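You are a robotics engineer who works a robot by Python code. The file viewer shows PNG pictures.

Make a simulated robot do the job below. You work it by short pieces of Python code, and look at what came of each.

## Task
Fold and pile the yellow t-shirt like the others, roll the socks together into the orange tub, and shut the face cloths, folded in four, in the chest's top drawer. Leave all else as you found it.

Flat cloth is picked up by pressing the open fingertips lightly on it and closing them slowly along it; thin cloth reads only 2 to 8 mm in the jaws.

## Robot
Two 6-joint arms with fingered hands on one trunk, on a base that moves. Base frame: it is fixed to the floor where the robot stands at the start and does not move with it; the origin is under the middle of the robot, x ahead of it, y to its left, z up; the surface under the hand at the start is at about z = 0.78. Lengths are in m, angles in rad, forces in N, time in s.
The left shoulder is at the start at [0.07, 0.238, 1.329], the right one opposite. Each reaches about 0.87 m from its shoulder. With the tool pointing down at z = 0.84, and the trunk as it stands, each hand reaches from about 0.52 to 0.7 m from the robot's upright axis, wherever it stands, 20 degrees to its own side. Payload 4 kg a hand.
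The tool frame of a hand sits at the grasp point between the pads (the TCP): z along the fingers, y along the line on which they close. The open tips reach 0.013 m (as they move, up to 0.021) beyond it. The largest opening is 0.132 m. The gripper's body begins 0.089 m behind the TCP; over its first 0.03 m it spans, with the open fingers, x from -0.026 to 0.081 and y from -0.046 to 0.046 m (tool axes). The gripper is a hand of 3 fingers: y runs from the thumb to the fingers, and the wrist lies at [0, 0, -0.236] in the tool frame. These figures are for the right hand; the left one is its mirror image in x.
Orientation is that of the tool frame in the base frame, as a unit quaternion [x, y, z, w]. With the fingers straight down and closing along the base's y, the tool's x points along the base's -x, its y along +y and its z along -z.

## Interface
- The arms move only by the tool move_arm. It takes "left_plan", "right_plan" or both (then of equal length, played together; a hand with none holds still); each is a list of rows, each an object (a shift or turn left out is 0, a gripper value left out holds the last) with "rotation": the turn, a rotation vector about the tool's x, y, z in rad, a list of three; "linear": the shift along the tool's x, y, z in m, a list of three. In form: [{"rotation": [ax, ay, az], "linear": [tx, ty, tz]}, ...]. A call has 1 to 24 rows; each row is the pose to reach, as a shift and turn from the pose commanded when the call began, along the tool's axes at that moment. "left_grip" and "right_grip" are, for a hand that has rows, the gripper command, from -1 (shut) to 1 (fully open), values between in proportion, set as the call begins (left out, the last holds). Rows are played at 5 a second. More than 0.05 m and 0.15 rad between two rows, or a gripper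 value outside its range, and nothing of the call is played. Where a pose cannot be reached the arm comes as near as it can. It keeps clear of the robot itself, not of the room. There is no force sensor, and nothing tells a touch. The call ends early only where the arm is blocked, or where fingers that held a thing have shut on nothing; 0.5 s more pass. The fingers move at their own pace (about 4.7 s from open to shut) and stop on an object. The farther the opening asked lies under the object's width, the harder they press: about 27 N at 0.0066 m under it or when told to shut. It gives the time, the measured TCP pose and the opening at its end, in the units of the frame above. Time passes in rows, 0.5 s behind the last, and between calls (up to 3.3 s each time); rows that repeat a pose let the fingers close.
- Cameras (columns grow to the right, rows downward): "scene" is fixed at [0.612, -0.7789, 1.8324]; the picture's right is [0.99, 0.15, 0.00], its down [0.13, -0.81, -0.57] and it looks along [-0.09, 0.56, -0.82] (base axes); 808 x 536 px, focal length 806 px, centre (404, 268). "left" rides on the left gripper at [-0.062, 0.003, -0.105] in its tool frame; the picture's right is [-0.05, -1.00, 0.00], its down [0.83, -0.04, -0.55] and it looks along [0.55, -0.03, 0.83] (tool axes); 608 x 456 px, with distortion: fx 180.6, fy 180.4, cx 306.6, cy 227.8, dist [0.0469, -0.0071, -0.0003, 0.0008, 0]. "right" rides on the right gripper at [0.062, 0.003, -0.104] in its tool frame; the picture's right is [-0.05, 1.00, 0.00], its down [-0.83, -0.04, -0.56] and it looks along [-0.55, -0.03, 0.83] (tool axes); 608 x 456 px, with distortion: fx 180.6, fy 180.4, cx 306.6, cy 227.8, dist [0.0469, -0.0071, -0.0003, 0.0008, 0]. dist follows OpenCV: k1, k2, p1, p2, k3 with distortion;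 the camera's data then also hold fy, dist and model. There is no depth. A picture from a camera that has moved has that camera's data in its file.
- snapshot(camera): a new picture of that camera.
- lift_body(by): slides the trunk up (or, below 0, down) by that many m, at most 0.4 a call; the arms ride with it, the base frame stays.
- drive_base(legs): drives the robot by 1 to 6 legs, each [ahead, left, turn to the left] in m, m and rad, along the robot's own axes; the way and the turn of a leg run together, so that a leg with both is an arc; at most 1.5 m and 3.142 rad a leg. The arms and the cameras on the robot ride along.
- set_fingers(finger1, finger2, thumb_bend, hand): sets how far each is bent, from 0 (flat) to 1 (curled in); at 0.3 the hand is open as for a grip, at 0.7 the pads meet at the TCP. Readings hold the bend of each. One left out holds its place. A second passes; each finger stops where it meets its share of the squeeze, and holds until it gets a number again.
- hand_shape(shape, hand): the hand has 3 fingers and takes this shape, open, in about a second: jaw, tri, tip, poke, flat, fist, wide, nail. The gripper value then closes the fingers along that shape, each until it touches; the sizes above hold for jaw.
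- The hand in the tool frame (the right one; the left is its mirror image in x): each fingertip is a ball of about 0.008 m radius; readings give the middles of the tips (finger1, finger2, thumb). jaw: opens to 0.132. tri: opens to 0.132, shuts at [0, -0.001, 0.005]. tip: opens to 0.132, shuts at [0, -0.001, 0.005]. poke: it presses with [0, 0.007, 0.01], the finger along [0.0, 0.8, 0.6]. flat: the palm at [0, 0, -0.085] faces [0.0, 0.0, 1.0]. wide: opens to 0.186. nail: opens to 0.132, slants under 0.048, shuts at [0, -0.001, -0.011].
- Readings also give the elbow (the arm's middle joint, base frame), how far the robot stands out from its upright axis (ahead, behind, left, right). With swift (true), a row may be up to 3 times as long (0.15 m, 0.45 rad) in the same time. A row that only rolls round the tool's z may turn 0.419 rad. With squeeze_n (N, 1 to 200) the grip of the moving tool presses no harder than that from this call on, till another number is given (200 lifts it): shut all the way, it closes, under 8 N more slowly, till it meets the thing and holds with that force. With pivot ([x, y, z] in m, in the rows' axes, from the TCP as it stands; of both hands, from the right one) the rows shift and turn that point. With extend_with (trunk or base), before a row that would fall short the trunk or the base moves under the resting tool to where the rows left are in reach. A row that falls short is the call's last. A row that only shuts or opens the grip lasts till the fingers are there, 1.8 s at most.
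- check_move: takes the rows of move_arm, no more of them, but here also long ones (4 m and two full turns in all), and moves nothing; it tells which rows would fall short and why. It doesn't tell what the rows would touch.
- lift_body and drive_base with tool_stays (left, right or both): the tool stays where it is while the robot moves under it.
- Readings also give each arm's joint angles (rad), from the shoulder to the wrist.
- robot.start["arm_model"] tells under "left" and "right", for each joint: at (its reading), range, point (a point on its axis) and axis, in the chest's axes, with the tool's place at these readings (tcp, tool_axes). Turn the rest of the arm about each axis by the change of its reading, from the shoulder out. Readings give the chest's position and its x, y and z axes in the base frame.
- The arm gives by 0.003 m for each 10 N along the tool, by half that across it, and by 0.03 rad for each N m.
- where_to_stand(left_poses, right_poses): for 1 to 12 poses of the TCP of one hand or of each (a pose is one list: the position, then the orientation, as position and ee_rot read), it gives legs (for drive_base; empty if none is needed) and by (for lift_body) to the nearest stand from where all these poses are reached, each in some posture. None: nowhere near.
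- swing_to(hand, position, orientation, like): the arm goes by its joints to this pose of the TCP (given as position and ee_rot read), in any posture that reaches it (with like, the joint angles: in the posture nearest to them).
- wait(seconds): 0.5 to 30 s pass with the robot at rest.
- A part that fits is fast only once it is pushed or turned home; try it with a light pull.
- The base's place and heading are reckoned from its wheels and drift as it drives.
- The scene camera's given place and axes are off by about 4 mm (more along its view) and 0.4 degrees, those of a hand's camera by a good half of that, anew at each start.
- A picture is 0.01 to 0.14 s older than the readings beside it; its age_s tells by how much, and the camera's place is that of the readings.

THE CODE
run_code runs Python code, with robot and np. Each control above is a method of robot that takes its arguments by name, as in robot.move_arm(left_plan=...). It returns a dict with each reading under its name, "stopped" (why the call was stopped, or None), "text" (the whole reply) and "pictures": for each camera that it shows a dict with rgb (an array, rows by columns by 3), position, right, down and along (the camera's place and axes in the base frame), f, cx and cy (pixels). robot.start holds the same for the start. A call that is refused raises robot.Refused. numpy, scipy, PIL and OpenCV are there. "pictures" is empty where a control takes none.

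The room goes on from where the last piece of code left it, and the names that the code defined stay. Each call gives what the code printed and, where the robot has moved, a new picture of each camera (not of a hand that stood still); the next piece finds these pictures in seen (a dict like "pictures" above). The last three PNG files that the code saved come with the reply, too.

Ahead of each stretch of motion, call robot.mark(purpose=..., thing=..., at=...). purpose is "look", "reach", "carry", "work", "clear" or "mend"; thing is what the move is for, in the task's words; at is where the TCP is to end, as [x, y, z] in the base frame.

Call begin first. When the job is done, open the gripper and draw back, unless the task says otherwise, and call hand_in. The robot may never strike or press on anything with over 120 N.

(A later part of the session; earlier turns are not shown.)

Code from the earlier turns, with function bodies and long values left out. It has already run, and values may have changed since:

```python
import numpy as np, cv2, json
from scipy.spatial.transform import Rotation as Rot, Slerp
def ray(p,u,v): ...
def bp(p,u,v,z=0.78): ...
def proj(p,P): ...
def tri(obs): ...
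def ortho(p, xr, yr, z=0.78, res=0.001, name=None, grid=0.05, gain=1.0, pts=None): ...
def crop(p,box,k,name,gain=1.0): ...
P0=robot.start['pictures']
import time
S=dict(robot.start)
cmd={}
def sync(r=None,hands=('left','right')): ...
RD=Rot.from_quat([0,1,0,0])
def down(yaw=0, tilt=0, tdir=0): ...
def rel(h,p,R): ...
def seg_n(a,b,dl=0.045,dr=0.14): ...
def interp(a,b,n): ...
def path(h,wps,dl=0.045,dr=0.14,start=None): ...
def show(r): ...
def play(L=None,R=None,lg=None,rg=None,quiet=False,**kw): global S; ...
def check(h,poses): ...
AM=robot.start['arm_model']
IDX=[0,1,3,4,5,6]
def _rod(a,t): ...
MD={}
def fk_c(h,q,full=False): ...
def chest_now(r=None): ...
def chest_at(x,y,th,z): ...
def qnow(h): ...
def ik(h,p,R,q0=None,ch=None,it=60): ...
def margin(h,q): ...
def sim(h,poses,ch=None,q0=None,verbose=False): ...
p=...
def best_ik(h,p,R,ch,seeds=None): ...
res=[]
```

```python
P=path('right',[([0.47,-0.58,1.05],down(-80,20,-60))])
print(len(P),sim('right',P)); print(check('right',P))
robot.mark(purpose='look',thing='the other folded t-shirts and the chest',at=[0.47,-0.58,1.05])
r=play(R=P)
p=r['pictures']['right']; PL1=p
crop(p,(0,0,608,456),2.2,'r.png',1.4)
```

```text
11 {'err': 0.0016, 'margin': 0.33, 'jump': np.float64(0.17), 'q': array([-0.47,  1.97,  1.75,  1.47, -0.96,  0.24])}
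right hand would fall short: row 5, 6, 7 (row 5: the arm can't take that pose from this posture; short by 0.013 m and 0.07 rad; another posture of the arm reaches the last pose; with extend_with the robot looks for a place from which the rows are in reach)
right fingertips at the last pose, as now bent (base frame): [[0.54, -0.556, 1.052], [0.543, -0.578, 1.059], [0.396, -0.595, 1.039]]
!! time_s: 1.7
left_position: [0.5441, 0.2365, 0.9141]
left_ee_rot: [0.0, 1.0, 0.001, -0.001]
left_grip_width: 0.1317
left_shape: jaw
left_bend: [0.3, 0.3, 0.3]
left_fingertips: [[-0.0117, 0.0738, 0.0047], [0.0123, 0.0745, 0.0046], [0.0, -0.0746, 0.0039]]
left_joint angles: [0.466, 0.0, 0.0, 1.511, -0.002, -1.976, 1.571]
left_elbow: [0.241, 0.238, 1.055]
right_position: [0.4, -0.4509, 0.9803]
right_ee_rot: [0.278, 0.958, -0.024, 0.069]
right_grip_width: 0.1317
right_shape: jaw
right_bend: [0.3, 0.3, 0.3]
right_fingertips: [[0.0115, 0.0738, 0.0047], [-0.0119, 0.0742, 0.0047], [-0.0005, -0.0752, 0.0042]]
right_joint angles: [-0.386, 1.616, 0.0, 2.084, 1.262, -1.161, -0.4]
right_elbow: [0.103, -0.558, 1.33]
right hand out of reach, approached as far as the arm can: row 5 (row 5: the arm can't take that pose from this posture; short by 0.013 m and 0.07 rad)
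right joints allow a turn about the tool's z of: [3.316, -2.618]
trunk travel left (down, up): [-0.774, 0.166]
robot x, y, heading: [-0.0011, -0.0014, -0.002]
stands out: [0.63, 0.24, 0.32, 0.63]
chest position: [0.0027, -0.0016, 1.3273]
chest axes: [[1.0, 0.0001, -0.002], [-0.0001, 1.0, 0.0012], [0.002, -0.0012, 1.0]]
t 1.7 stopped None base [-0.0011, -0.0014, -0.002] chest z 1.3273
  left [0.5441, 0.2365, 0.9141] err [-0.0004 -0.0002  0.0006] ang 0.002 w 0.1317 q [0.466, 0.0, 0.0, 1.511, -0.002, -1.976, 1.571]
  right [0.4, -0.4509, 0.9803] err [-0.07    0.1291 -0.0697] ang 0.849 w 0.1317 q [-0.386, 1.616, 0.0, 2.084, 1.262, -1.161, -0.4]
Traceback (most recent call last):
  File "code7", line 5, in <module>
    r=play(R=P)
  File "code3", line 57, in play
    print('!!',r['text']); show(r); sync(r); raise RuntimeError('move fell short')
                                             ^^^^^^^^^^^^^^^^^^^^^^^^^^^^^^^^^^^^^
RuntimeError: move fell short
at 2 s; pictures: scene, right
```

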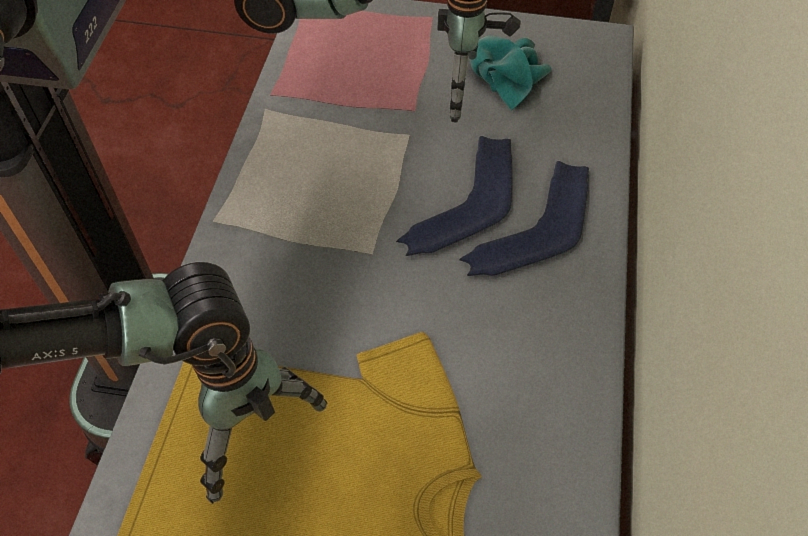

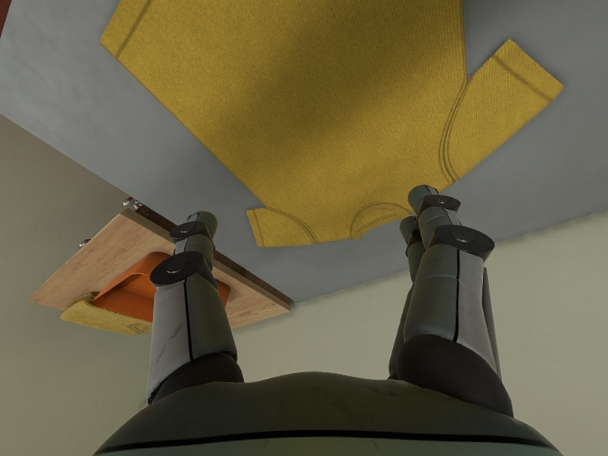

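```python
p=seen['right']; PL1=p
crop(p,(0,170,320,350),4.5,'r.png',1.5)
ortho(p,(0.1,0.95),(-1.6,-0.6),z=0.81,name='o.png',gain=1.5)
def checked(h,P):
    t=check(h,P[:24]); ok='fall short' not in t
    if not ok: print(t)
    return ok
for tgt in [([0.50,-0.70,1.10],down(-80,20,-80)),([0.45,-0.70,1.08],down(-80,20,-80)),([0.45,-0.72,1.08],down(-85,15,-80)),([0.5,-0.66,1.08],down(-85,15,-80))]:
    P=path('right',[tgt]); print(sim('right',P),checked('right',P))
```

```text
right hand would fall short: row 1 (row 1: the arm can't take that pose from this posture; short by 0.011 m and 0.035 rad; another posture of the arm reaches the last pose; with extend_with the robot looks for a place from which the rows are in reach)
right fingertips at the last pose, as now bent (base frame): [[0.568, -0.677, 1.094], [0.572, -0.699, 1.102], [0.423, -0.713, 1.099]]
{'err': 0.0003, 'margin': 0.36, 'jump': np.float64(0.2), 'q': array([-0.75,  2.2 ,  1.16,  2.05, -0.95, -0.35])} False
right hand would fall short: row 1, 2, 3, 4, 5, 6, 7 (row 1: the arm can't take that pose from this posture; short by 0.036 m and 0.105 rad; another posture of the arm reaches the last pose; with extend_with the robot looks for a place from which the rows are in reach)
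right fingertips at the last pose, as now bent (base frame): [[0.518, -0.677, 1.074], [0.522, -0.699, 1.082], [0.374, -0.713, 1.079]]
{'err': 0.019, 'margin': 0.51, 'jump': np.float64(0.26), 'q': array([-0.5 ,  1.95,  1.37,  1.66, -1.05, -0.2 ])} False
right hand would fall short: row 1, 2, 3, 4, 5, 6, 7 (row 1: the arm can't take that pose from this posture; short by 0.032 m and 0.105 rad; another posture of the arm reaches the last pose; with extend_with the robot looks for a place from which the rows are in reach)
right fingertips at the last pose, as now bent (base frame): [[0.52, -0.702, 1.077], [0.522, -0.725, 1.083], [0.373, -0.727, 1.077]]
{'err': 0.0183, 'margin': 0.53, 'jump': np.float64(0.22), 'q': array([-0.62,  2.01,  1.19,  1.95, -1.02, -0.34])} False
{'err': 0.0, 'margin': 0.34, 'jump': np.float64(0.18), 'q': array([-0.76,  2.22,  1.23,  2.12, -0.94, -0.24])} True
at 2 s; pictures: scene, r.png, o.png
```

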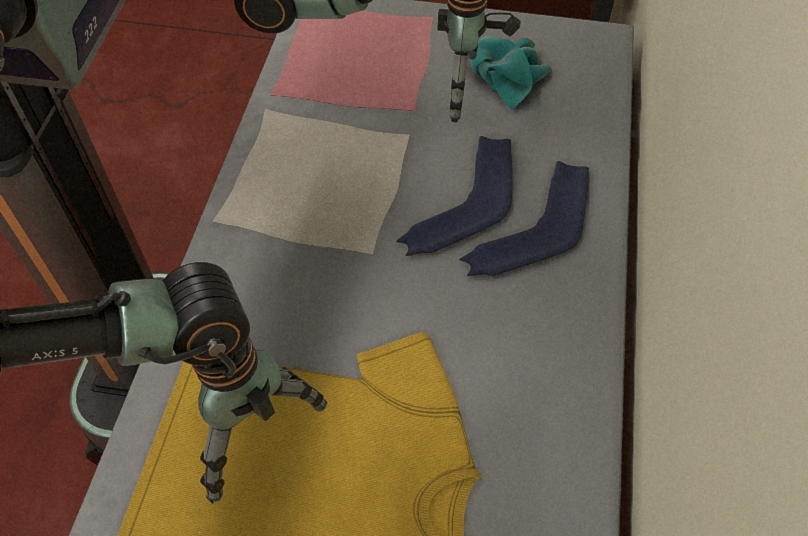

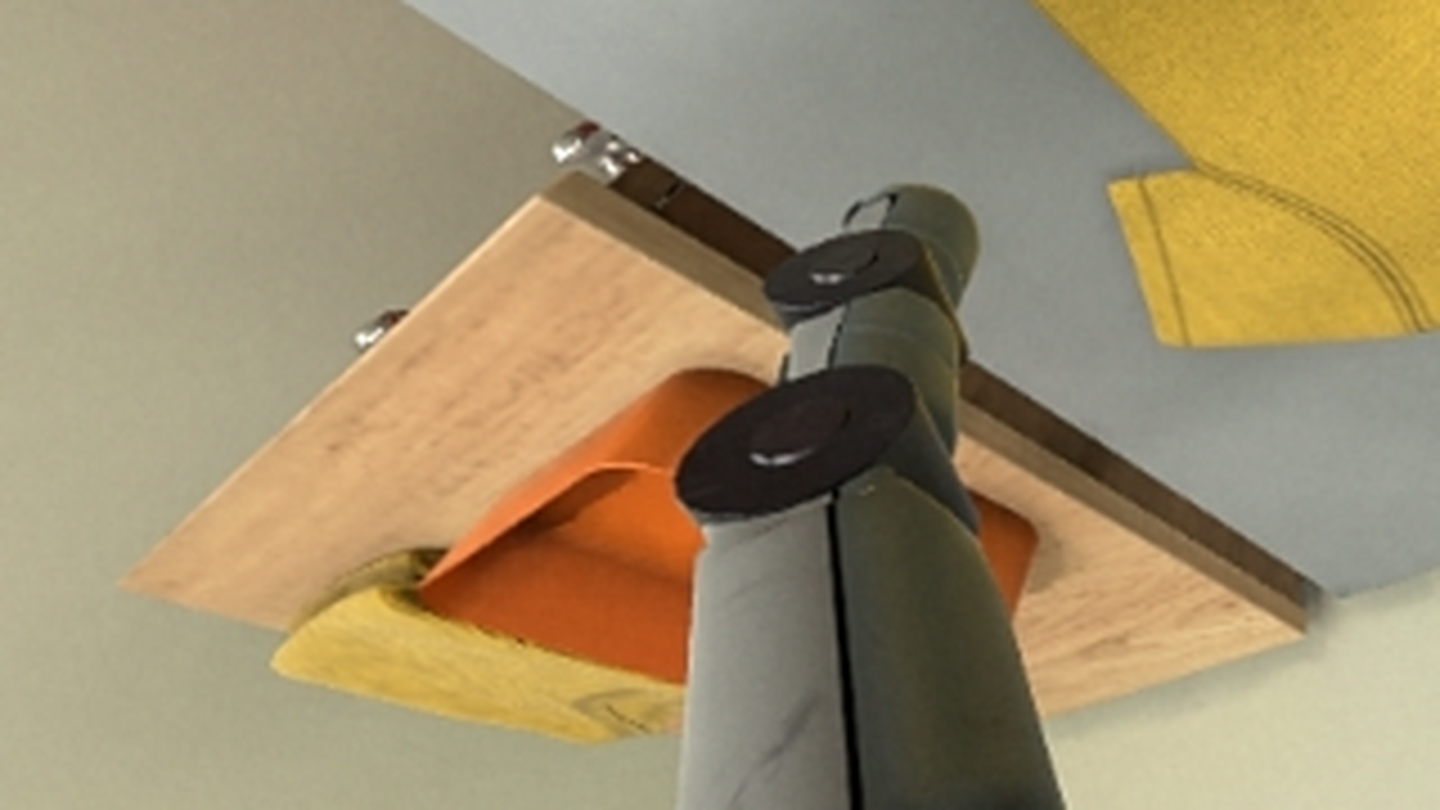

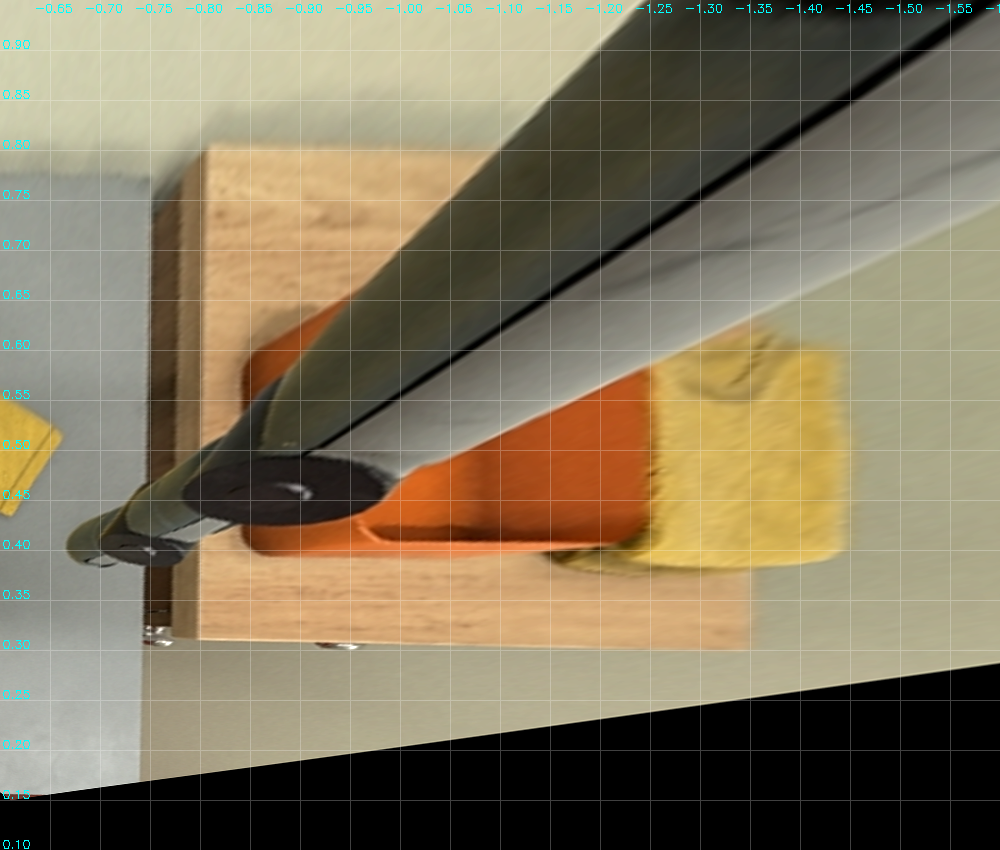

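```python
p=PL1
print(p['position'])
crop(p,(0,0,150,150),6,'r.png',2.0)
print('chest back-left top corner',tri([(PL1,290,310.5),(P0['right'],148.5,351)]))
for z in (0.0,0.1): print(z,bp(p,0,35,z),bp(p,12,0,z),bp(p,0,114,z))
for z in (0.80,0.81,0.82,0.83): print(z,bp(p,290,310.5,z),bp(p,120,213,z),bp(p,27,299.5,z),bp(P0['right'],148.5,351,z))
pl=P0['left']
for uv in [(70,320),(0,330),(0,260),(95,278),(80,358),(200,361),(330,362),(45,342)]:
    print(uv,bp(pl,*uv,0.0),bp(pl,*uv,0.75))
```

```text
[ 0.337  -0.4068  1.0742]
chest back-left top corner (array([ 0.8366, -0.8297,  0.792 ]), [0.0023450724892986104, 0.002345072489298599])
0.0 [-0.4015 -1.3657  0.    ] [-0.3951 -1.2001  0.    ] [-0.3468 -1.7622  0.    ]
0.1 [-0.3327 -1.2764  0.1   ] [-0.327  -1.1262  0.1   ] [-0.2832 -1.636   0.1   ]
0.8 [ 0.8212 -0.8196  0.8   ] [ 0.3111 -0.8106  0.8   ] [ 0.3006 -1.3784  0.8   ] [ 0.8201 -0.8126  0.8   ]
0.81 [ 0.8035 -0.8046  0.81  ] [ 0.312  -0.7958  0.81  ] [ 0.302 -1.343  0.81 ] [ 0.7976 -0.7935  0.81  ]
0.82 [ 0.7859 -0.7895  0.82  ] [ 0.313  -0.7811  0.82  ] [ 0.3033 -1.3076  0.82  ] [ 0.7751 -0.7745  0.82  ]
0.83 [ 0.7682 -0.7745  0.83  ] [ 0.3139 -0.7664  0.83  ] [ 0.3046 -1.2721  0.83  ] [ 0.7526 -0.7554  0.83  ]
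(70, 320) [-1.2419  2.388   0.    ] [0.1211 0.8049 0.75  ]
(0, 330) [-1.4353  3.1397  0.    ] [0.0703 1.0025 0.75  ]
(0, 260) [-0.4656  2.3756  0.    ] [0.3252 0.8017 0.75  ]
(95, 278) [-0.6366  1.8442  0.    ] [0.2802 0.662  0.75  ]
(80, 358) [-2.0539  2.768   0.    ] [-0.0923  0.9048  0.75  ]
(200, 361) [-2.1596  1.4387  0.    ] [-0.1201  0.5554  0.75  ]
(330, 362) [-2.1392 -0.206   0.    ] [-0.1147  0.1231  0.75  ]
(45, 342) [-1.6698  2.8884  0.    ] [0.0087 0.9364 0.75  ]
at 2 s; pictures: r.png
```

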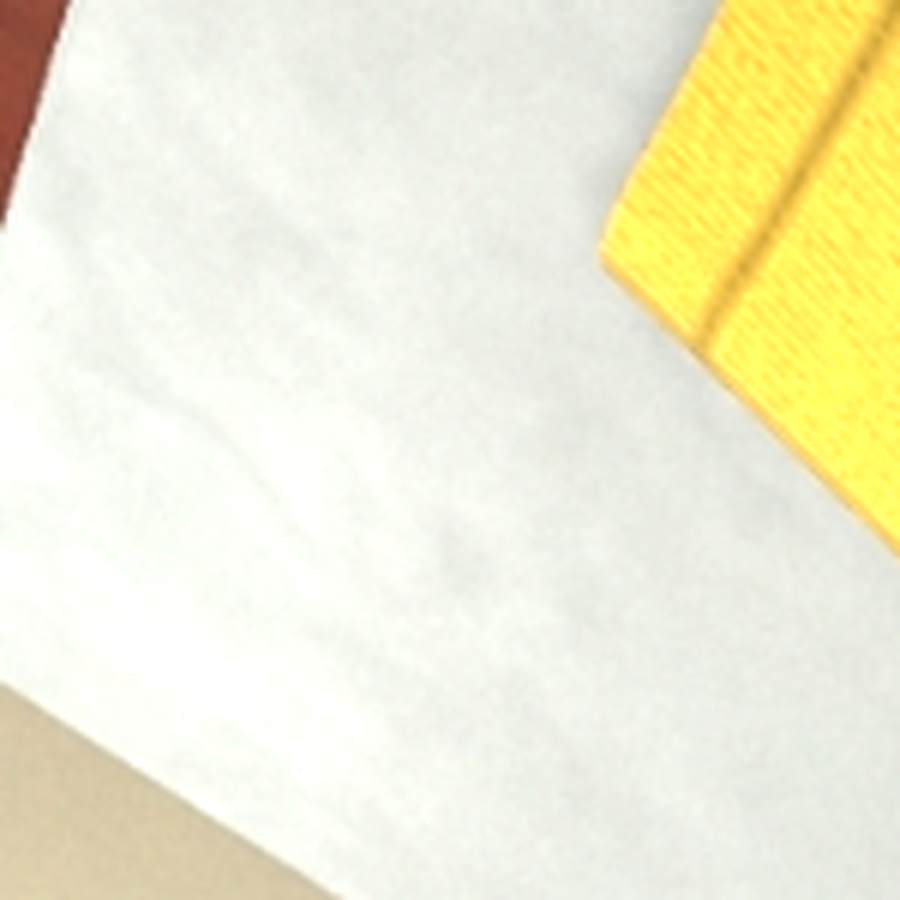

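```python
ims=[robot.snapshot(camera='scene')['pictures']['scene'] for i in range(6)]
def avg(ims):
    p=dict(ims[0]); p['rgb']=np.mean([i['rgb'].astype(float) for i in ims],0).astype(np.uint8); return p
ps=avg(ims)
crop(ps,(380,10,620,290),4.5,'a.png',1.5)
crop(ps,(330,320,510,536),5,'b.png',1.4)
crop(PL1,(230,20,590,270),4,'c.png',1.5)
```

```text
at 2 s; pictures: a.png, b.png, c.png
```

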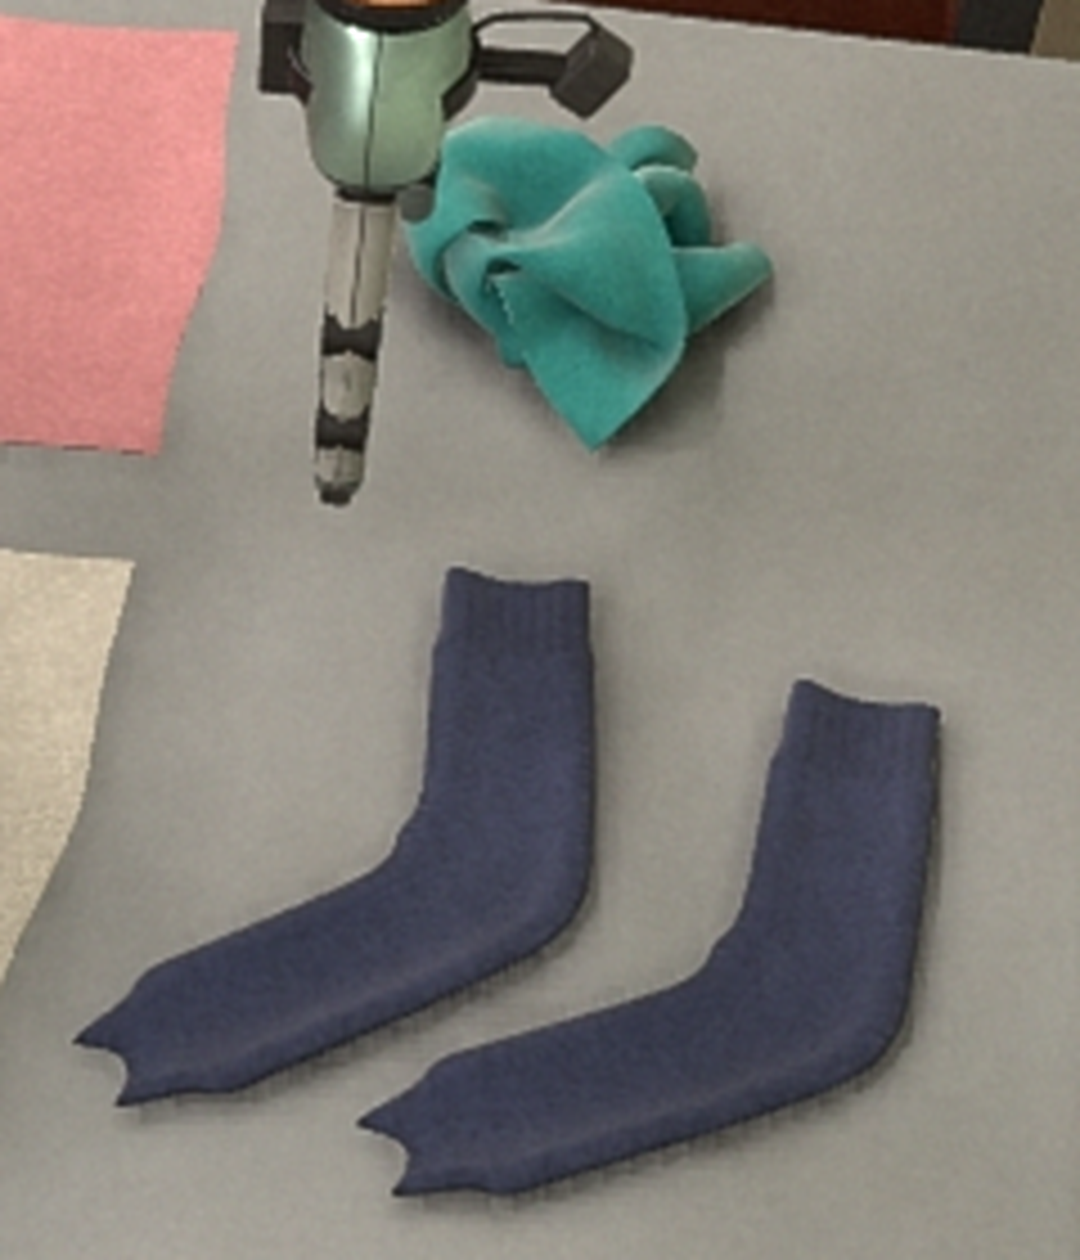

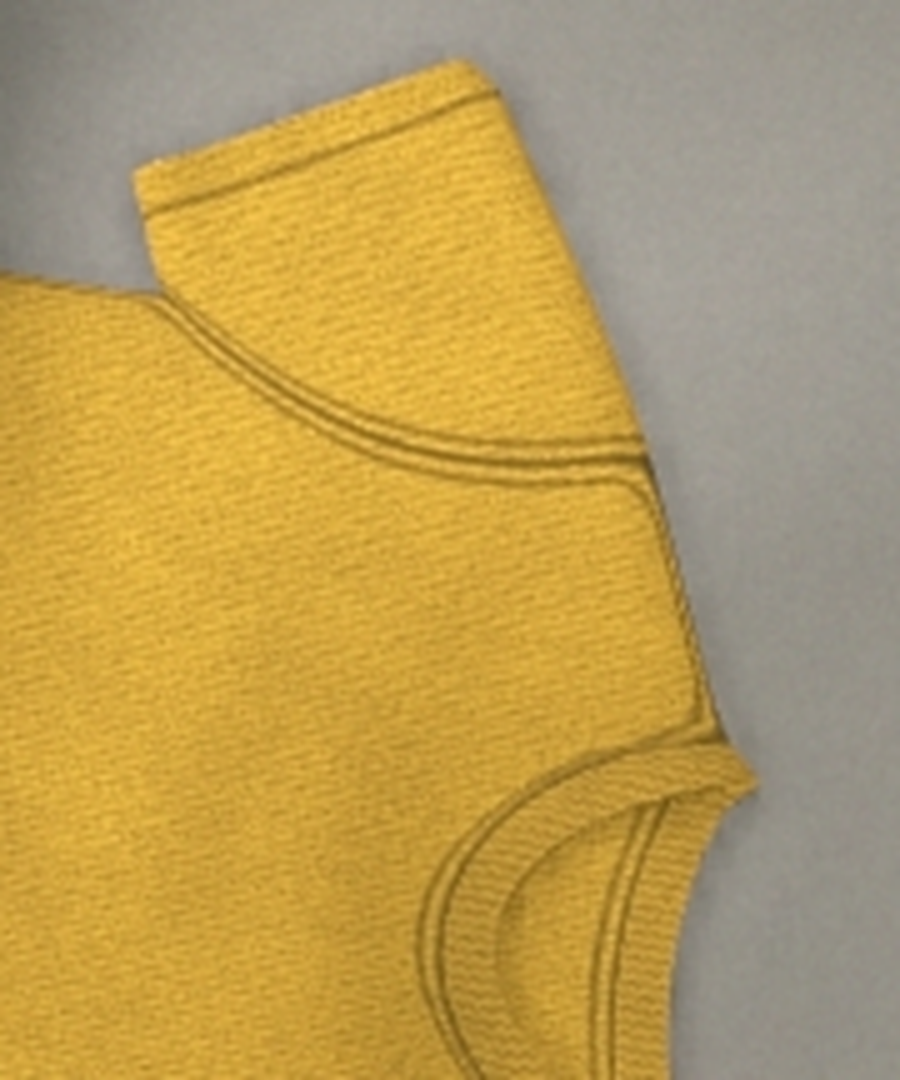

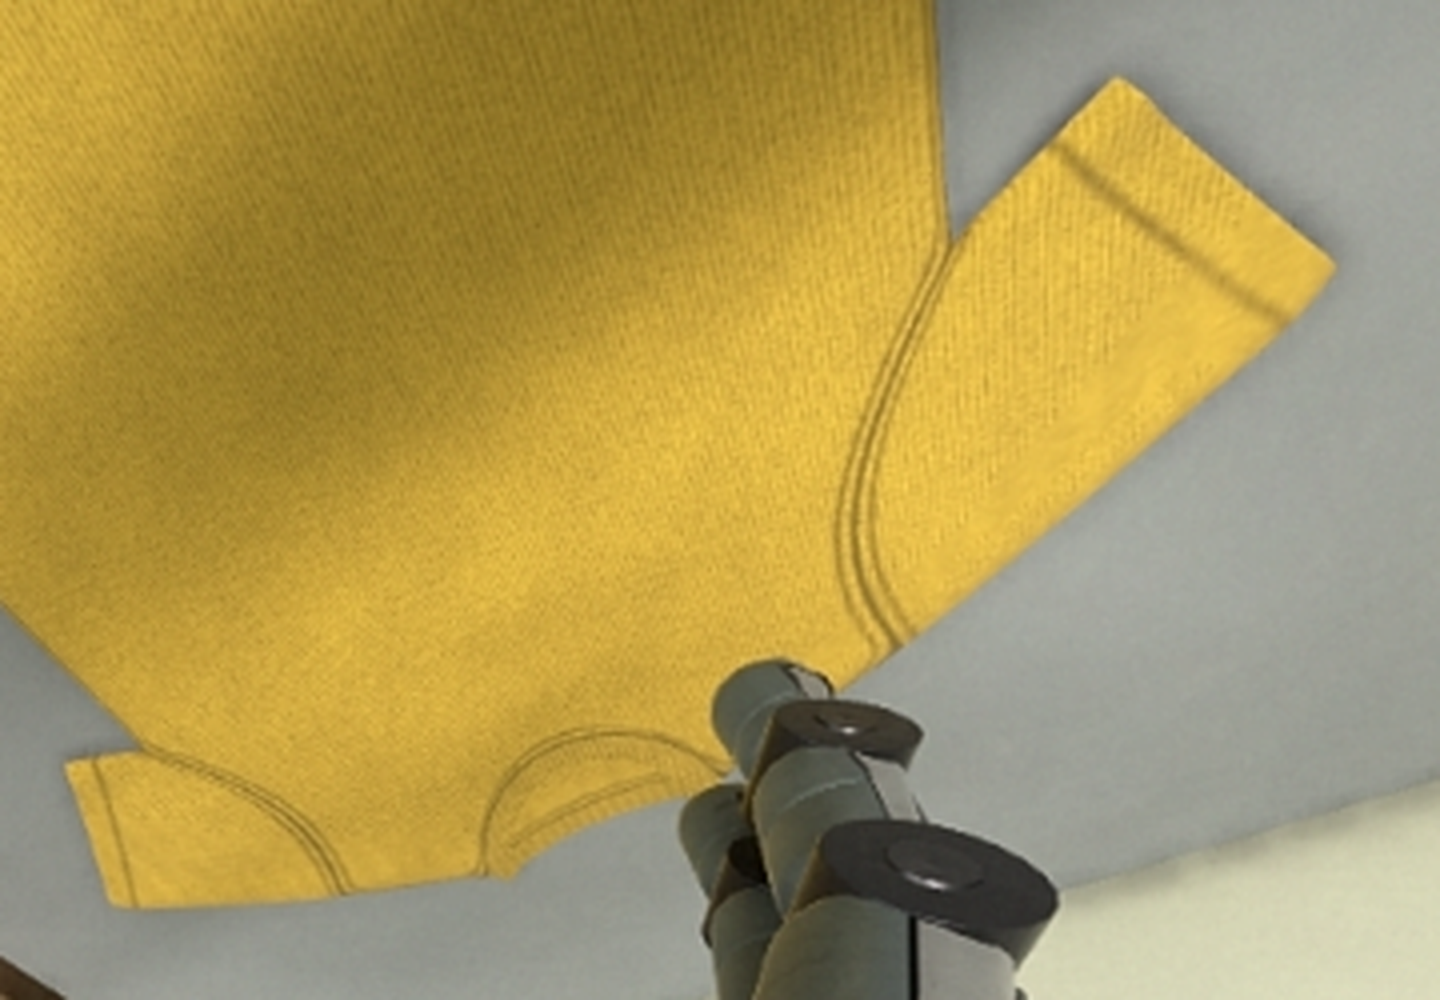

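```python
crop(ps,(0,0,260,536),2.6,'a.png',2.0)
im=ortho(ps,(-0.25,0.35),(-0.5,0.6),z=0.78,name='b.png',gain=2.0)
im=ortho(ps,(-0.45,0.45),(-0.6,0.6),z=0.25,name='c.png',gain=2.0)
print(robot.where_to_stand(left_poses=[[0.225,-0.335,0.795,0,1,0,0]],right_poses=[[0.60,-0.335,0.795,0,1,0,0]])['text'])
```

```text
legs: None
by: None
at 2 s; pictures: scene, a.png, b.png, c.png
```

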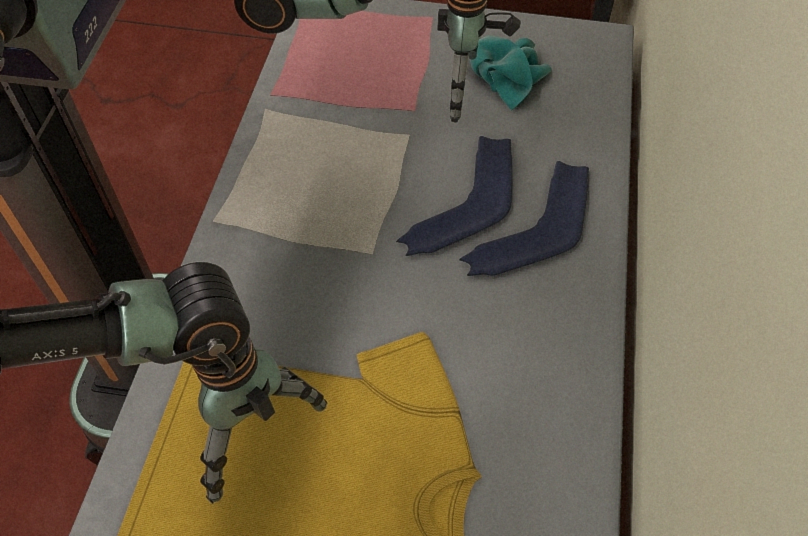

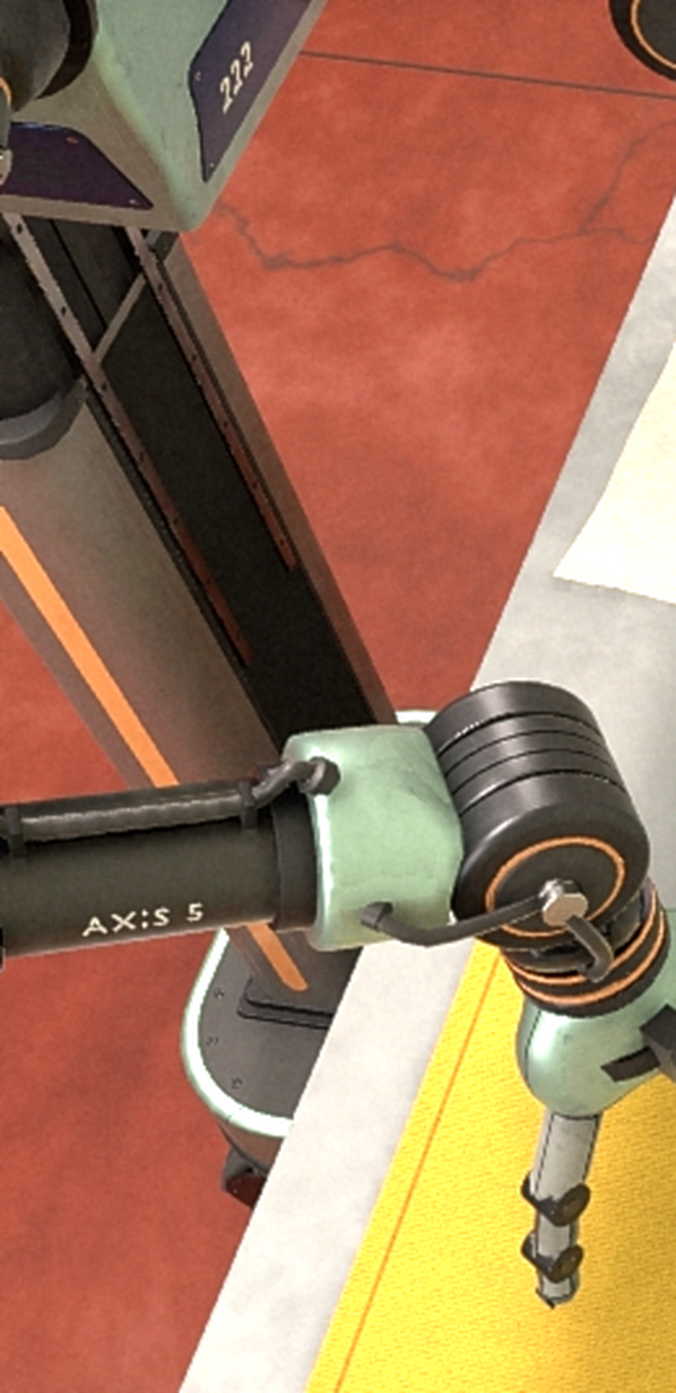

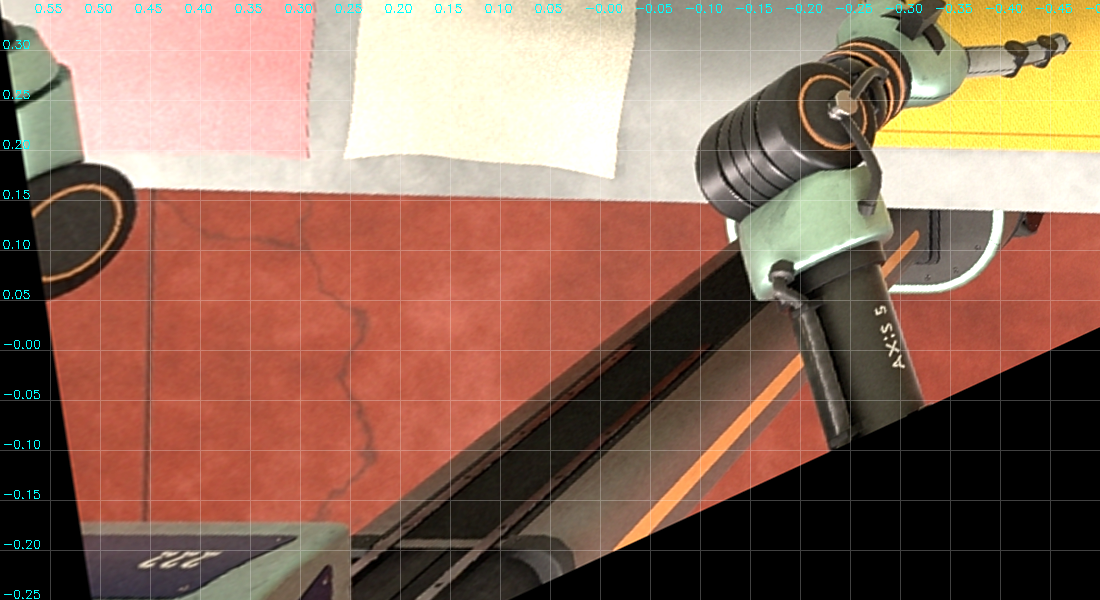

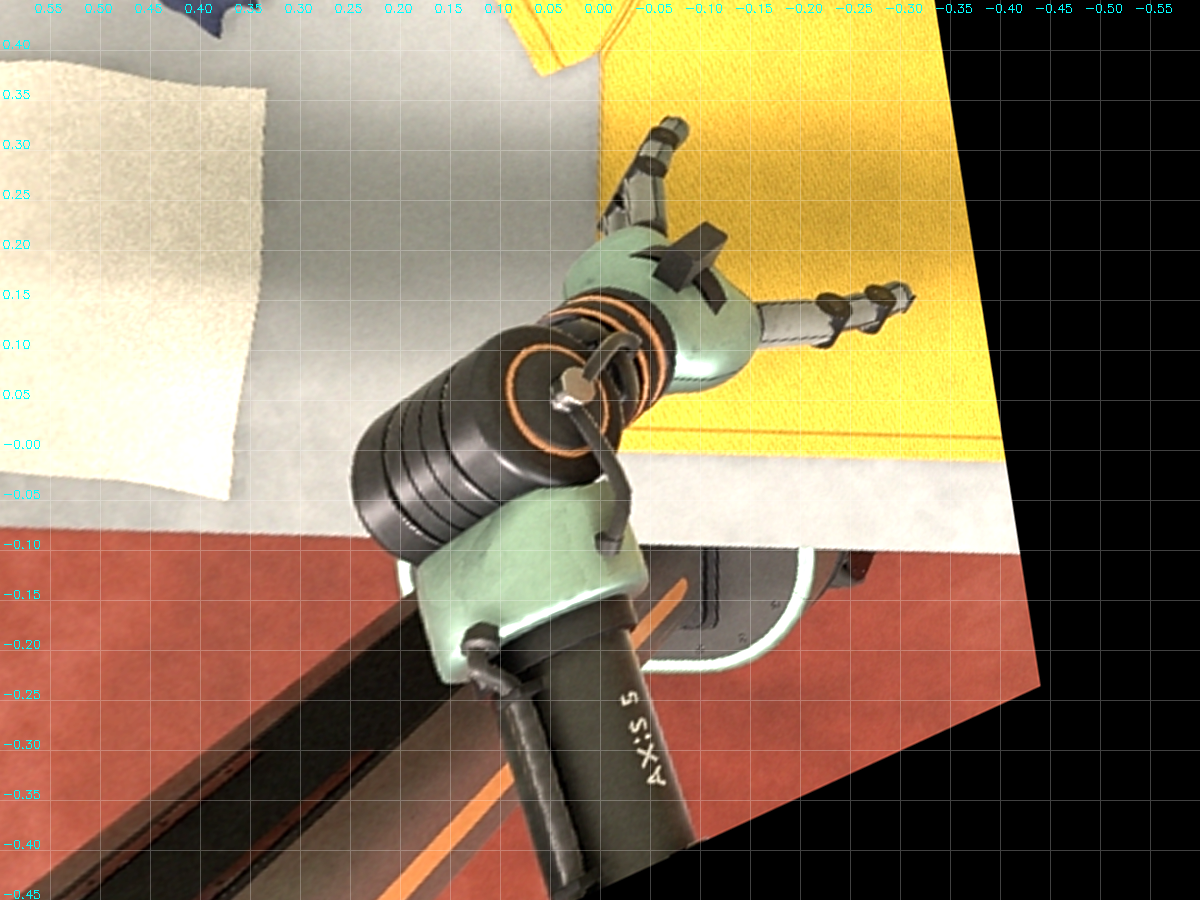

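```python
def wrist_ik(h,W):
    # analytic position IK for the wrist centre in chest axes (elbow-down branch). returns (pitch, roll, elbow) or None
    return None
# quick feasibility through a lookup grid: tool vertical, robot frame
import itertools
def feas_grid(h,cz,z,xs,ys,R):
    ch=chest_at(0,0,0,cz); M=np.full((len(xs),len(ys)),-1.0)
    for i,x in enumerate(xs):
        for j,y in enumerate(ys):
            q,e=ik(h,[x,y,z],R,np.array([0.2,0.3,1.5,0.3,-1.6,-1.5]),ch,it=30)
            if e<5e-4: M[i,j]=min(margin(h,q),q[2]-0.3)
    return M
xs=np.arange(0.1,0.72,0.02); ys=np.arange(-0.66,0.01,0.02)
t0=time.time()
G={cz:feas_grid('right',cz,0.795,xs,ys,down(0)) for cz in (1.25,1.30,1.35,1.40,1.45)}
print(time.time()-t0)
from scipy.interpolate import RegularGridInterpolator as RGI
GI={cz:RGI((xs,ys),G[cz],bounds_error=False,fill_value=-1) for cz in G}
def mg(h,cz,base,P):
    x0,y0,th=base; d=np.array(P[:2])-[x0,y0]; c,s_=np.cos(th),np.sin(th)
    u=c*d[0]+s_*d[1]; v=-s_*d[0]+c*d[1]
    return float(GI[cz]([u,v if h=='right' else -v])[0])
out=[]
for cz in G:
  for x0 in (0.0,0.04,0.08,0.11):
    b=[]
    for th in np.radians(np.arange(-75,-24,5)):
      for y0 in np.arange(-0.3,0.2,0.02):
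        m=min(mg('left',cz,(x0,y0,th),[0.60,-0.335]),mg('right',cz,(x0,y0,th),[0.22,-0.33]))
        b.append((round(m,2),cz,x0,round(y0,2),round(np.degrees(th))))
    b.sort(reverse=True); print(b[:3])
```

```text
17.00445866584778
[(-1.0, 1.25, 0.0, np.float64(0.18), -25), (-1.0, 1.25, 0.0, np.float64(0.18), -30), (-1.0, 1.25, 0.0, np.float64(0.18), -35)]
[(-0.83, 1.25, 0.04, np.float64(0.06), -45), (-0.83, 1.25, 0.04, np.float64(0.0), -35), (-0.88, 1.25, 0.04, np.float64(0.08), -50)]
[(-0.05, 1.25, 0.08, np.float64(0.02), -40), (-0.1, 1.25, 0.08, np.float64(0.08), -50), (-0.25, 1.25, 0.08, np.float64(0.06), -45)]
[(0.07, 1.25, 0.11, np.float64(0.14), -60), (0.07, 1.25, 0.11, np.float64(0.12), -55), (0.06, 1.25, 0.11, np.float64(0.08), -50)]
[(-1.0, 1.3, 0.0, np.float64(0.18), -25), (-1.0, 1.3, 0.0, np.float64(0.18), -30), (-1.0, 1.3, 0.0, np.float64(0.18), -35)]
[(-0.97, 1.3, 0.04, np.float64(-0.02), -35), (-0.99, 1.3, 0.04, np.float64(0.02), -45), (-1.0, 1.3, 0.04, np.float64(0.18), -25)]
[(0.03, 1.3, 0.08, np.float64(0.06), -50), (-0.14, 1.3, 0.08, np.float64(-0.04), -30), (-0.28, 1.3, 0.08, np.float64(0.02), -40)]
[(0.14, 1.3, 0.11, np.float64(0.04), -45), (0.11, 1.3, 0.11, np.float64(0.1), -55), (0.1, 1.3, 0.11, np.float64(0.06), -50)]
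[(-1.0, 1.35, 0.0, np.float64(0.18), -25), (-1.0, 1.35, 0.0, np.float64(0.18), -30), (-1.0, 1.35, 0.0, np.float64(0.18), -35)]
[(-1.0, 1.35, 0.04, np.float64(0.18), -25), (-1.0, 1.35, 0.04, np.float64(0.18), -30), (-1.0, 1.35, 0.04, np.float64(0.18), -35)]
[(-0.42, 1.35, 0.08, np.float64(-0.06), -30), (-0.54, 1.35, 0.08, np.float64(0.06), -55), (-0.55, 1.35, 0.08, np.float64(0.0), -45)]
[(0.12, 1.35, 0.11, np.float64(0.02), -45), (0.09, 1.35, 0.11, np.float64(0.04), -50), (0.07, 1.35, 0.11, np.float64(-0.02), -40)]
[(-1.0, 1.4, 0.0, np.float64(0.18), -25), (-1.0, 1.4, 0.0, np.float64(0.18), -30), (-1.0, 1.4, 0.0, np.float64(0.18), -35)]
[(-1.0, 1.4, 0.04, np.float64(0.18), -25), (-1.0, 1.4, 0.04, np.float64(0.18), -30), (-1.0, 1.4, 0.04, np.float64(0.18), -35)]
[(-0.48, 1.4, 0.08, np.float64(-0.02), -45), (-0.75, 1.4, 0.08, np.float64(0.0), -50), (-0.79, 1.4, 0.08, np.float64(-0.08), -35)]
[(0.04, 1.4, 0.11, np.float64(0.0), -50), (-0.13, 1.4, 0.11, np.float64(-0.04), -40), (-0.19, 1.4, 0.11, np.float64(-0.06), -35)]
[(-1.0, 1.45, 0.0, np.float64(0.18), -25), (-1.0, 1.45, 0.0, np.float64(0.18), -30), (-1.0, 1.45, 0.0, np.float64(0.18), -35)]
[(-1.0, 1.45, 0.04, np.float64(0.18), -25), (-1.0, 1.45, 0.04, np.float64(0.18), -30), (-1.0, 1.45, 0.04, np.float64(0.18), -35)]
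[(-1.0, 1.45, 0.08, np.float64(0.18), -25), (-1.0, 1.45, 0.08, np.float64(0.18), -30), (-1.0, 1.45, 0.08, np.float64(0.18), -35)]
[(-0.31, 1.45, 0.11, np.float64(-0.04), -50), (-0.32, 1.45, 0.11, np.float64(-0.06), -45), (-0.53, 1.45, 0.11, np.float64(0.02), -60)]
at 2 s; pictures: none, as the robot has not moved
```

```python
def hx(lean=0,pitch=0,yaw=-90):
    # closing along world x (yaw -90); lean>0: fingers point toward -y; pitch>0: fingers point toward +x
    return Rot.from_euler('y',-pitch,degrees=True)*Rot.from_euler('x',-lean,degrees=True)*Rot.from_euler('z',yaw,degrees=True)*RD
print(hx(20,10).apply([0,0,1]),hx().apply([0,1,0]))
SEED={'left':np.array([0.4,0.1,1.3,0.0,-1.6,0.8]),'right':np.array([0.1,0.2,1.6,0.2,-1.6,-0.8])}
def score(h,p,R,ch):
    q,e=ik(h,p,R,SEED[h],ch,it=30)
    if e>5e-4: return -e*10,q
    return min(margin(h,q),q[2]-0.35,1.35-q[1]),q
def bestt(h,p,ch,leans,pitches=(0,),yaw=-90):
    b=max(((round(score(h,p,hx(l,pi,yaw),ch)[0],2),l,pi) for l in leans for pi in pitches),key=lambda a:min(a[0],0.2)-0.0005*(abs(a[1])+abs(a[2])))
    return b
t0=time.time(); out=[]
for cz in (1.28,1.34,1.40):
  for x0 in (0.05,0.08):
    for th in (-35,-45,-55):
      for y0 in np.arange(-0.3,-0.02,0.03):
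        ch=chest_at(x0,y0,np.radians(th),cz)
        a=score('left',[0.61,-0.515,0.797],hx(15),ch)[0]; b=max(score('right',[0.215,-0.515,0.797],hx(l),ch)[0] for l in (-15,-7))
        out.append((round(min(a,b),2),cz,x0,round(y0,2),th,round(a,2),round(b,2)))
out.sort(reverse=True); print(time.time()-t0)
for o in out[:25]:
    ch=chest_at(o[2],o[3],np.radians(o[4]),o[1]); s_=''
    for nm,dy,dz in (('top0',0,0.19),('top.06',0.06,0.19),('end',-0.18,0.01),('top2',-0.18,0.18)):
        Ls=(0,15,30,45) if dz<0.1 else (-30,-15,0,15,30,45,60)
        Ps=(0,15) if dz<0.1 else (-15,0,15,30)
        s_+=f" | {nm} {bestt('left',[0.61,-0.515+dy,0.797+dz],ch,Ls,Ps)} {bestt('right',[0.215,-0.515+dy,0.797+dz],ch,Ls,Ps)}"
    print(tuple(float(x) for x in o),s_.replace('np.float64',''))
```

```text
[ 0.1632 -0.342  -0.9254] [1. 0. 0.]
1.7808916568756104
(0.24, 1.4, 0.08, -0.18, -45.0, 0.24, 0.25)  | top0 (0.2, 0, 0) (0.21, -15, 30) | top.06 (0.22, 15, 0) (0.2, -30, 30) | end (-0.63, 30, 15) (0.48, 0, 0) | top2 (0.21, 45, 0) (0.22, 0, 15)
(0.22, 1.4, 0.08, -0.24, -35.0, 0.22, 0.26)  | top0 (0.21, 15, -15) (0.18, -30, 30) | top.06 (0.2, 15, 0) (0.09, -30, 30) | end (-0.51, 45, 15) (0.47, 0, 0) | top2 (0.2, 60, -15) (0.27, 0, 15)
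(0.2, 1.34, 0.08, -0.15, -45.0, 0.26, 0.2)  | top0 (0.21, 15, 0) (0.27, -30, 30) | top.06 (0.3, 30, 0) (0.17, -30, 30) | end (-0.5, 45, 15) (0.32, 0, 0) | top2 (0.21, 60, 0) (0.49, 0, 30)
(0.19, 1.34, 0.08, -0.24, -35.0, 0.19, 0.21)  | top0 (0.21, 30, 0) (0.07, -30, 15) | top.06 (0.21, 30, 0) (-0.4, -30, 30) | end (-0.17, 45, 15) (0.3, 0, 0) | top2 (0.17, 60, -15) ((0.34), -15, 15)
(0.18, 1.4, 0.08, -0.21, -45.0, 0.34, 0.18)  | top0 (0.26, 15, 0) (0.25, -30, 30) | top.06 (0.27, 15, 15) (0.15, -30, 30) | end (-0.35, 45, 15) (0.43, 0, 0) | top2 (0.23, 45, 0) (0.42, 0, 30)
(0.18, 1.34, 0.05, -0.21, -35.0, 0.2, 0.18)  | top0 (0.2, 15, -15) (0.14, -30, 30) | top.06 (0.27, 30, 0) (0.02, -30, 30) | end (-0.6, 45, 15) (0.3, 0, 0) | top2 (0.15, 60, 0) (0.28, 0, 15)
(0.17, 1.4, 0.08, -0.12, -55.0, 0.17, 0.2)  | top0 (0.23, 0, 0) (0.25, 0, 30) | top.06 (0.22, 0, 15) (0.1, -15, 30) | end (-0.73, 30, 15) (0.37, 0, 0) | top2 ((0.28), 45, 0) (0.2, 0, 15)
(0.17, 1.4, 0.08, -0.27, -35.0, 0.25, 0.17)  | top0 (0.29, 30, 0) (0.13, -30, 30) | top.06 (0.36, 30, 0) (0.06, -30, 30) | end (-0.36, 30, 15) (0.47, 0, 0) | top2 (0.23, 60, -15) (0.2, 0, 15)
(0.17, 1.34, 0.08, -0.09, -55.0, 0.35, 0.17)  | top0 (0.24, 15, 0) (0.11, 0, 30) | top.06 (0.24, 15, 15) (0.01, 0, 30) | end (-0.57, 45, 15) (0.4, 0, 0) | top2 ((0.24), 45, 0) (0.32, 0, 30)
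(0.16, 1.34, 0.08, -0.12, -55.0, 0.41, 0.16)  | top0 (0.27, 15, 15) (0.08, 0, 30) | top.06 (0.2, 15, 15) (-0.4, -15, 30) | end (-0.3, 45, 15) (0.36, 0, 0) | top2 (0.2, 30, 15) (0.3, 0, 30)
(0.16, 1.34, 0.08, -0.21, -35.0, 0.16, 0.21)  | top0 (0.25, 30, -15) (0.13, -30, 15) | top.06 (0.24, 30, 0) (-0.17, -30, 30) | end (-0.42, 45, 15) (0.31, 0, 0) | top2 (0.15, 60, -15) (0.24, 0, 15)
(0.16, 1.34, 0.05, -0.15, -45.0, 0.21, 0.16)  | top0 (0.2, 0, 0) (0.16, -15, 30) | top.06 (0.23, 15, 15) (0.04, -30, 30) | end (-0.67, 45, 15) (0.33, 0, 0) | top2 (0.26, 60, 0) (0.46, 0, 30)
(0.16, 1.34, 0.05, -0.18, -45.0, 0.34, 0.16)  | top0 (0.36, 30, 0) (0.1, -30, 30) | top.06 (0.23, 15, 15) (-0.14, -15, 30) | end (-0.4, 45, 15) (0.31, 0, 0) | top2 (0.24, 45, 0) (0.43, 0, 30)
(0.16, 1.34, 0.05, -0.24, -35.0, 0.23, 0.16)  | top0 (0.28, 30, 0) (0.08, -30, 30) | top.06 (0.25, 30, 0) (-0.14, -30, 30) | end (-0.29, 45, 15) (0.28, 0, 0) | top2 (0.22, 60, -15) (0.2, 0, 15)
(0.15, 1.4, 0.08, -0.15, -55.0, 0.43, 0.15)  | top0 (0.25, 0, 15) (0.12, -15, 30) | top.06 (0.23, 15, 0) (0.09, -15, 30) | end (-0.48, 30, 15) (0.33, 0, 0) | top2 ((0.27), 30, 0) (0.42, 0, 30)
(0.15, 1.34, 0.08, -0.18, -45.0, 0.29, 0.15)  | top0 (0.33, 30, 0) (0.23, -30, 30) | top.06 (0.28, 30, 0) (0.08, -30, 30) | end (-0.23, 45, 15) (0.3, 0, 0) | top2 (0.26, 45, -15) (0.39, 0, 30)
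(0.14, 1.34, 0.08, -0.18, -35.0, 0.14, 0.26)  | top0 (0.22, 30, -15) (0.21, -30, 15) | top.06 (0.21, 30, 0) (0.07, -30, 15) | end (-0.65, 45, 15) (0.34, 0, 0) | top2 (0.08, 60, 0) ((0.29), 0, 15)
(0.13, 1.4, 0.05, -0.21, -45.0, 0.28, 0.13)  | top0 (0.2, -15, 0) (0.2, -15, 30) | top.06 (0.23, 0, 15) (0.08, -30, 30) | end (-0.54, 30, 15) (0.38, 0, 0) | top2 (0.28, 45, 0) (0.47, 0, 30)
(0.12, 1.4, 0.05, -0.27, -35.0, 0.28, 0.12)  | top0 (0.24, 15, 0) (0.17, -30, 30) | top.06 (0.22, 15, 15) (0.1, -30, 30) | end (-0.5, 30, 15) (0.45, 0, 0) | top2 (0.22, 60, 0) (0.26, 0, 15)
(0.12, 1.34, 0.08, -0.21, -45.0, 0.33, 0.12)  | top0 (0.3, 30, 0) (0.17, -30, 30) | top.06 (0.28, 30, 0) (-0.08, -30, 30) | end ((0.11), 45, 15) (0.28, 0, 0) | top2 (0.22, 45, 0) (0.3, 0, 30)
(0.12, 1.34, 0.05, -0.09, -55.0, 0.12, 0.18)  | top0 (0.23, 0, 0) (0.09, 0, 30) | top.06 (0.27, 15, 15) (-0.32, -15, 30) | end (-0.7, 45, 15) (0.36, 0, 0) | top2 (0.29, 45, 15) (0.31, 0, 30)
(0.12, 1.34, 0.05, -0.12, -55.0, 0.42, 0.12)  | top0 (0.2, 0, 15) (0.04, 0, 30) | top.06 (0.2, 0, 30) (-0.43, -15, 30) | end (-0.48, 45, 15) (0.32, 0, 0) | top2 (0.26, 30, 15) (0.28, 0, 30)
(0.11, 1.4, 0.05, -0.15, -55.0, 0.24, 0.11)  | top0 (0.21, 0, 0) (0.11, -15, 30) | top.06 (0.2, 0, 15) (-0.17, -30, 30) | end (-0.62, 30, 15) (0.29, 0, 0) | top2 (0.28, 30, 15) (0.4, 0, 30)
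(0.11, 1.34, 0.08, -0.12, -45.0, 0.11, 0.22)  | top0 (0.26, 15, -15) (0.22, -15, 30) | top.06 (0.33, 30, 0) (0.23, -30, 30) | end (-0.74, 45, 15) (0.35, 0, 0) | top2 ((0.18), 60, 0) (0.57, 0, 30)
(0.11, 1.28, 0.05, -0.06, -55.0, 0.22, 0.11)  | top0 ((0.23), 0, 0) (-0.22, 15, 30) | top.06 (0.28, 30, 0) (-0.53, 0, 30) | end (-0.59, 45, 15) (0.37, 0, 0) | top2 (0.2, 45, 30) (0.21, 0, 30)
at 2 s; pictures: none, as the robot has not moved
```

```python
def wrist_score(h,p,R,ch):
    return score(h,p,R,ch)[0]
def bt(h,p,ch,Ls,Ps):
    best=(-9,0,0)
    for l in Ls:
        for pi in Ps:
            q,e=ik(h,p,hx(l,pi),SEED[h],ch,it=25)
            s_=-e*10 if e>5e-4 else min(margin(h,q),(q[2]-0.25)*0.5,1.4-q[1])
            if s_>best[0]: best=(round(float(s_),2),l,pi)
    return best
t0=time.time(); out=[]
for cz in (1.30,1.36,1.42):
  for x0 in (0.06,0.09):
    for th in (-35,-45,-55):
      for y0 in np.arange(-0.30,-0.05,0.03):
        ch=chest_at(x0,y0,np.radians(th),cz)
        g=min(bt('left',[0.61,-0.515,0.797],ch,(12,),(0,))[0],bt('right',[0.215,-0.515,0.797],ch,(-12,),(0,))[0])
        if g<0.06: continue
        for d in (0.03,0.06,0.09,0.12):
            a=bt('right',[0.215,-0.515+d,0.98],ch,(-45,-30,-15),(15,30,45))
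            b=bt('left',[0.59,-0.515+d-0.17,0.81],ch,(25,40),(0,15,30))
            out.append((min(g,a[0],b[0]),cz,x0,round(float(y0),2),th,d,g,a,b))
out.sort(reverse=True); print(time.time()-t0)
for o in out[:15]: print(o)
```

```text
8.234056949615479
(0.21, 1.36, 0.09, -0.18, -45, 0.12, 0.21, (0.28, -45, 45), (0.3, 40, 0))
(0.21, 1.36, 0.09, -0.18, -45, 0.09, 0.21, (0.34, -45, 45), (0.27, 40, 0))
(0.21, 1.36, 0.09, -0.18, -45, 0.06, 0.21, (0.38, -45, 45), (0.21, 40, 0))
(0.18, 1.42, 0.09, -0.21, -45, 0.12, 0.18, (0.31, -45, 45), (0.29, 40, 0))
(0.18, 1.42, 0.09, -0.21, -45, 0.09, 0.18, (0.34, -45, 45), (0.25, 40, 15))
(0.18, 1.42, 0.09, -0.21, -45, 0.06, 0.18, (0.36, -45, 45), (0.18, 40, 15))
(0.18, 1.36, 0.09, -0.15, -45, 0.12, 0.18, (0.34, -45, 45), (0.27, 40, 0))
(0.18, 1.36, 0.09, -0.15, -45, 0.09, 0.18, (0.38, -45, 45), (0.21, 40, 0))
(0.17, 1.36, 0.09, -0.12, -55, 0.12, 0.17, (0.19, -30, 45), (0.38, 40, 0))
(0.17, 1.36, 0.09, -0.12, -55, 0.09, 0.17, (0.23, -30, 45), (0.3, 40, 15))
(0.17, 1.36, 0.09, -0.12, -55, 0.06, 0.17, (0.25, -30, 45), (0.26, 40, 15))
(0.16, 1.42, 0.09, -0.27, -35, 0.12, 0.16, (0.3, -45, 45), (0.28, 40, 0))
(0.16, 1.42, 0.09, -0.27, -35, 0.09, 0.16, (0.32, -45, 45), (0.21, 40, 0))
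(0.16, 1.36, 0.09, -0.24, -35, 0.09, 0.17, (0.16, -45, 45), (0.18, 40, 0))
(0.15, 1.42, 0.09, -0.15, -55, 0.12, 0.15, (0.28, -30, 45), (0.34, 40, 15))
at 2 s; pictures: none, as the robot has not moved
```

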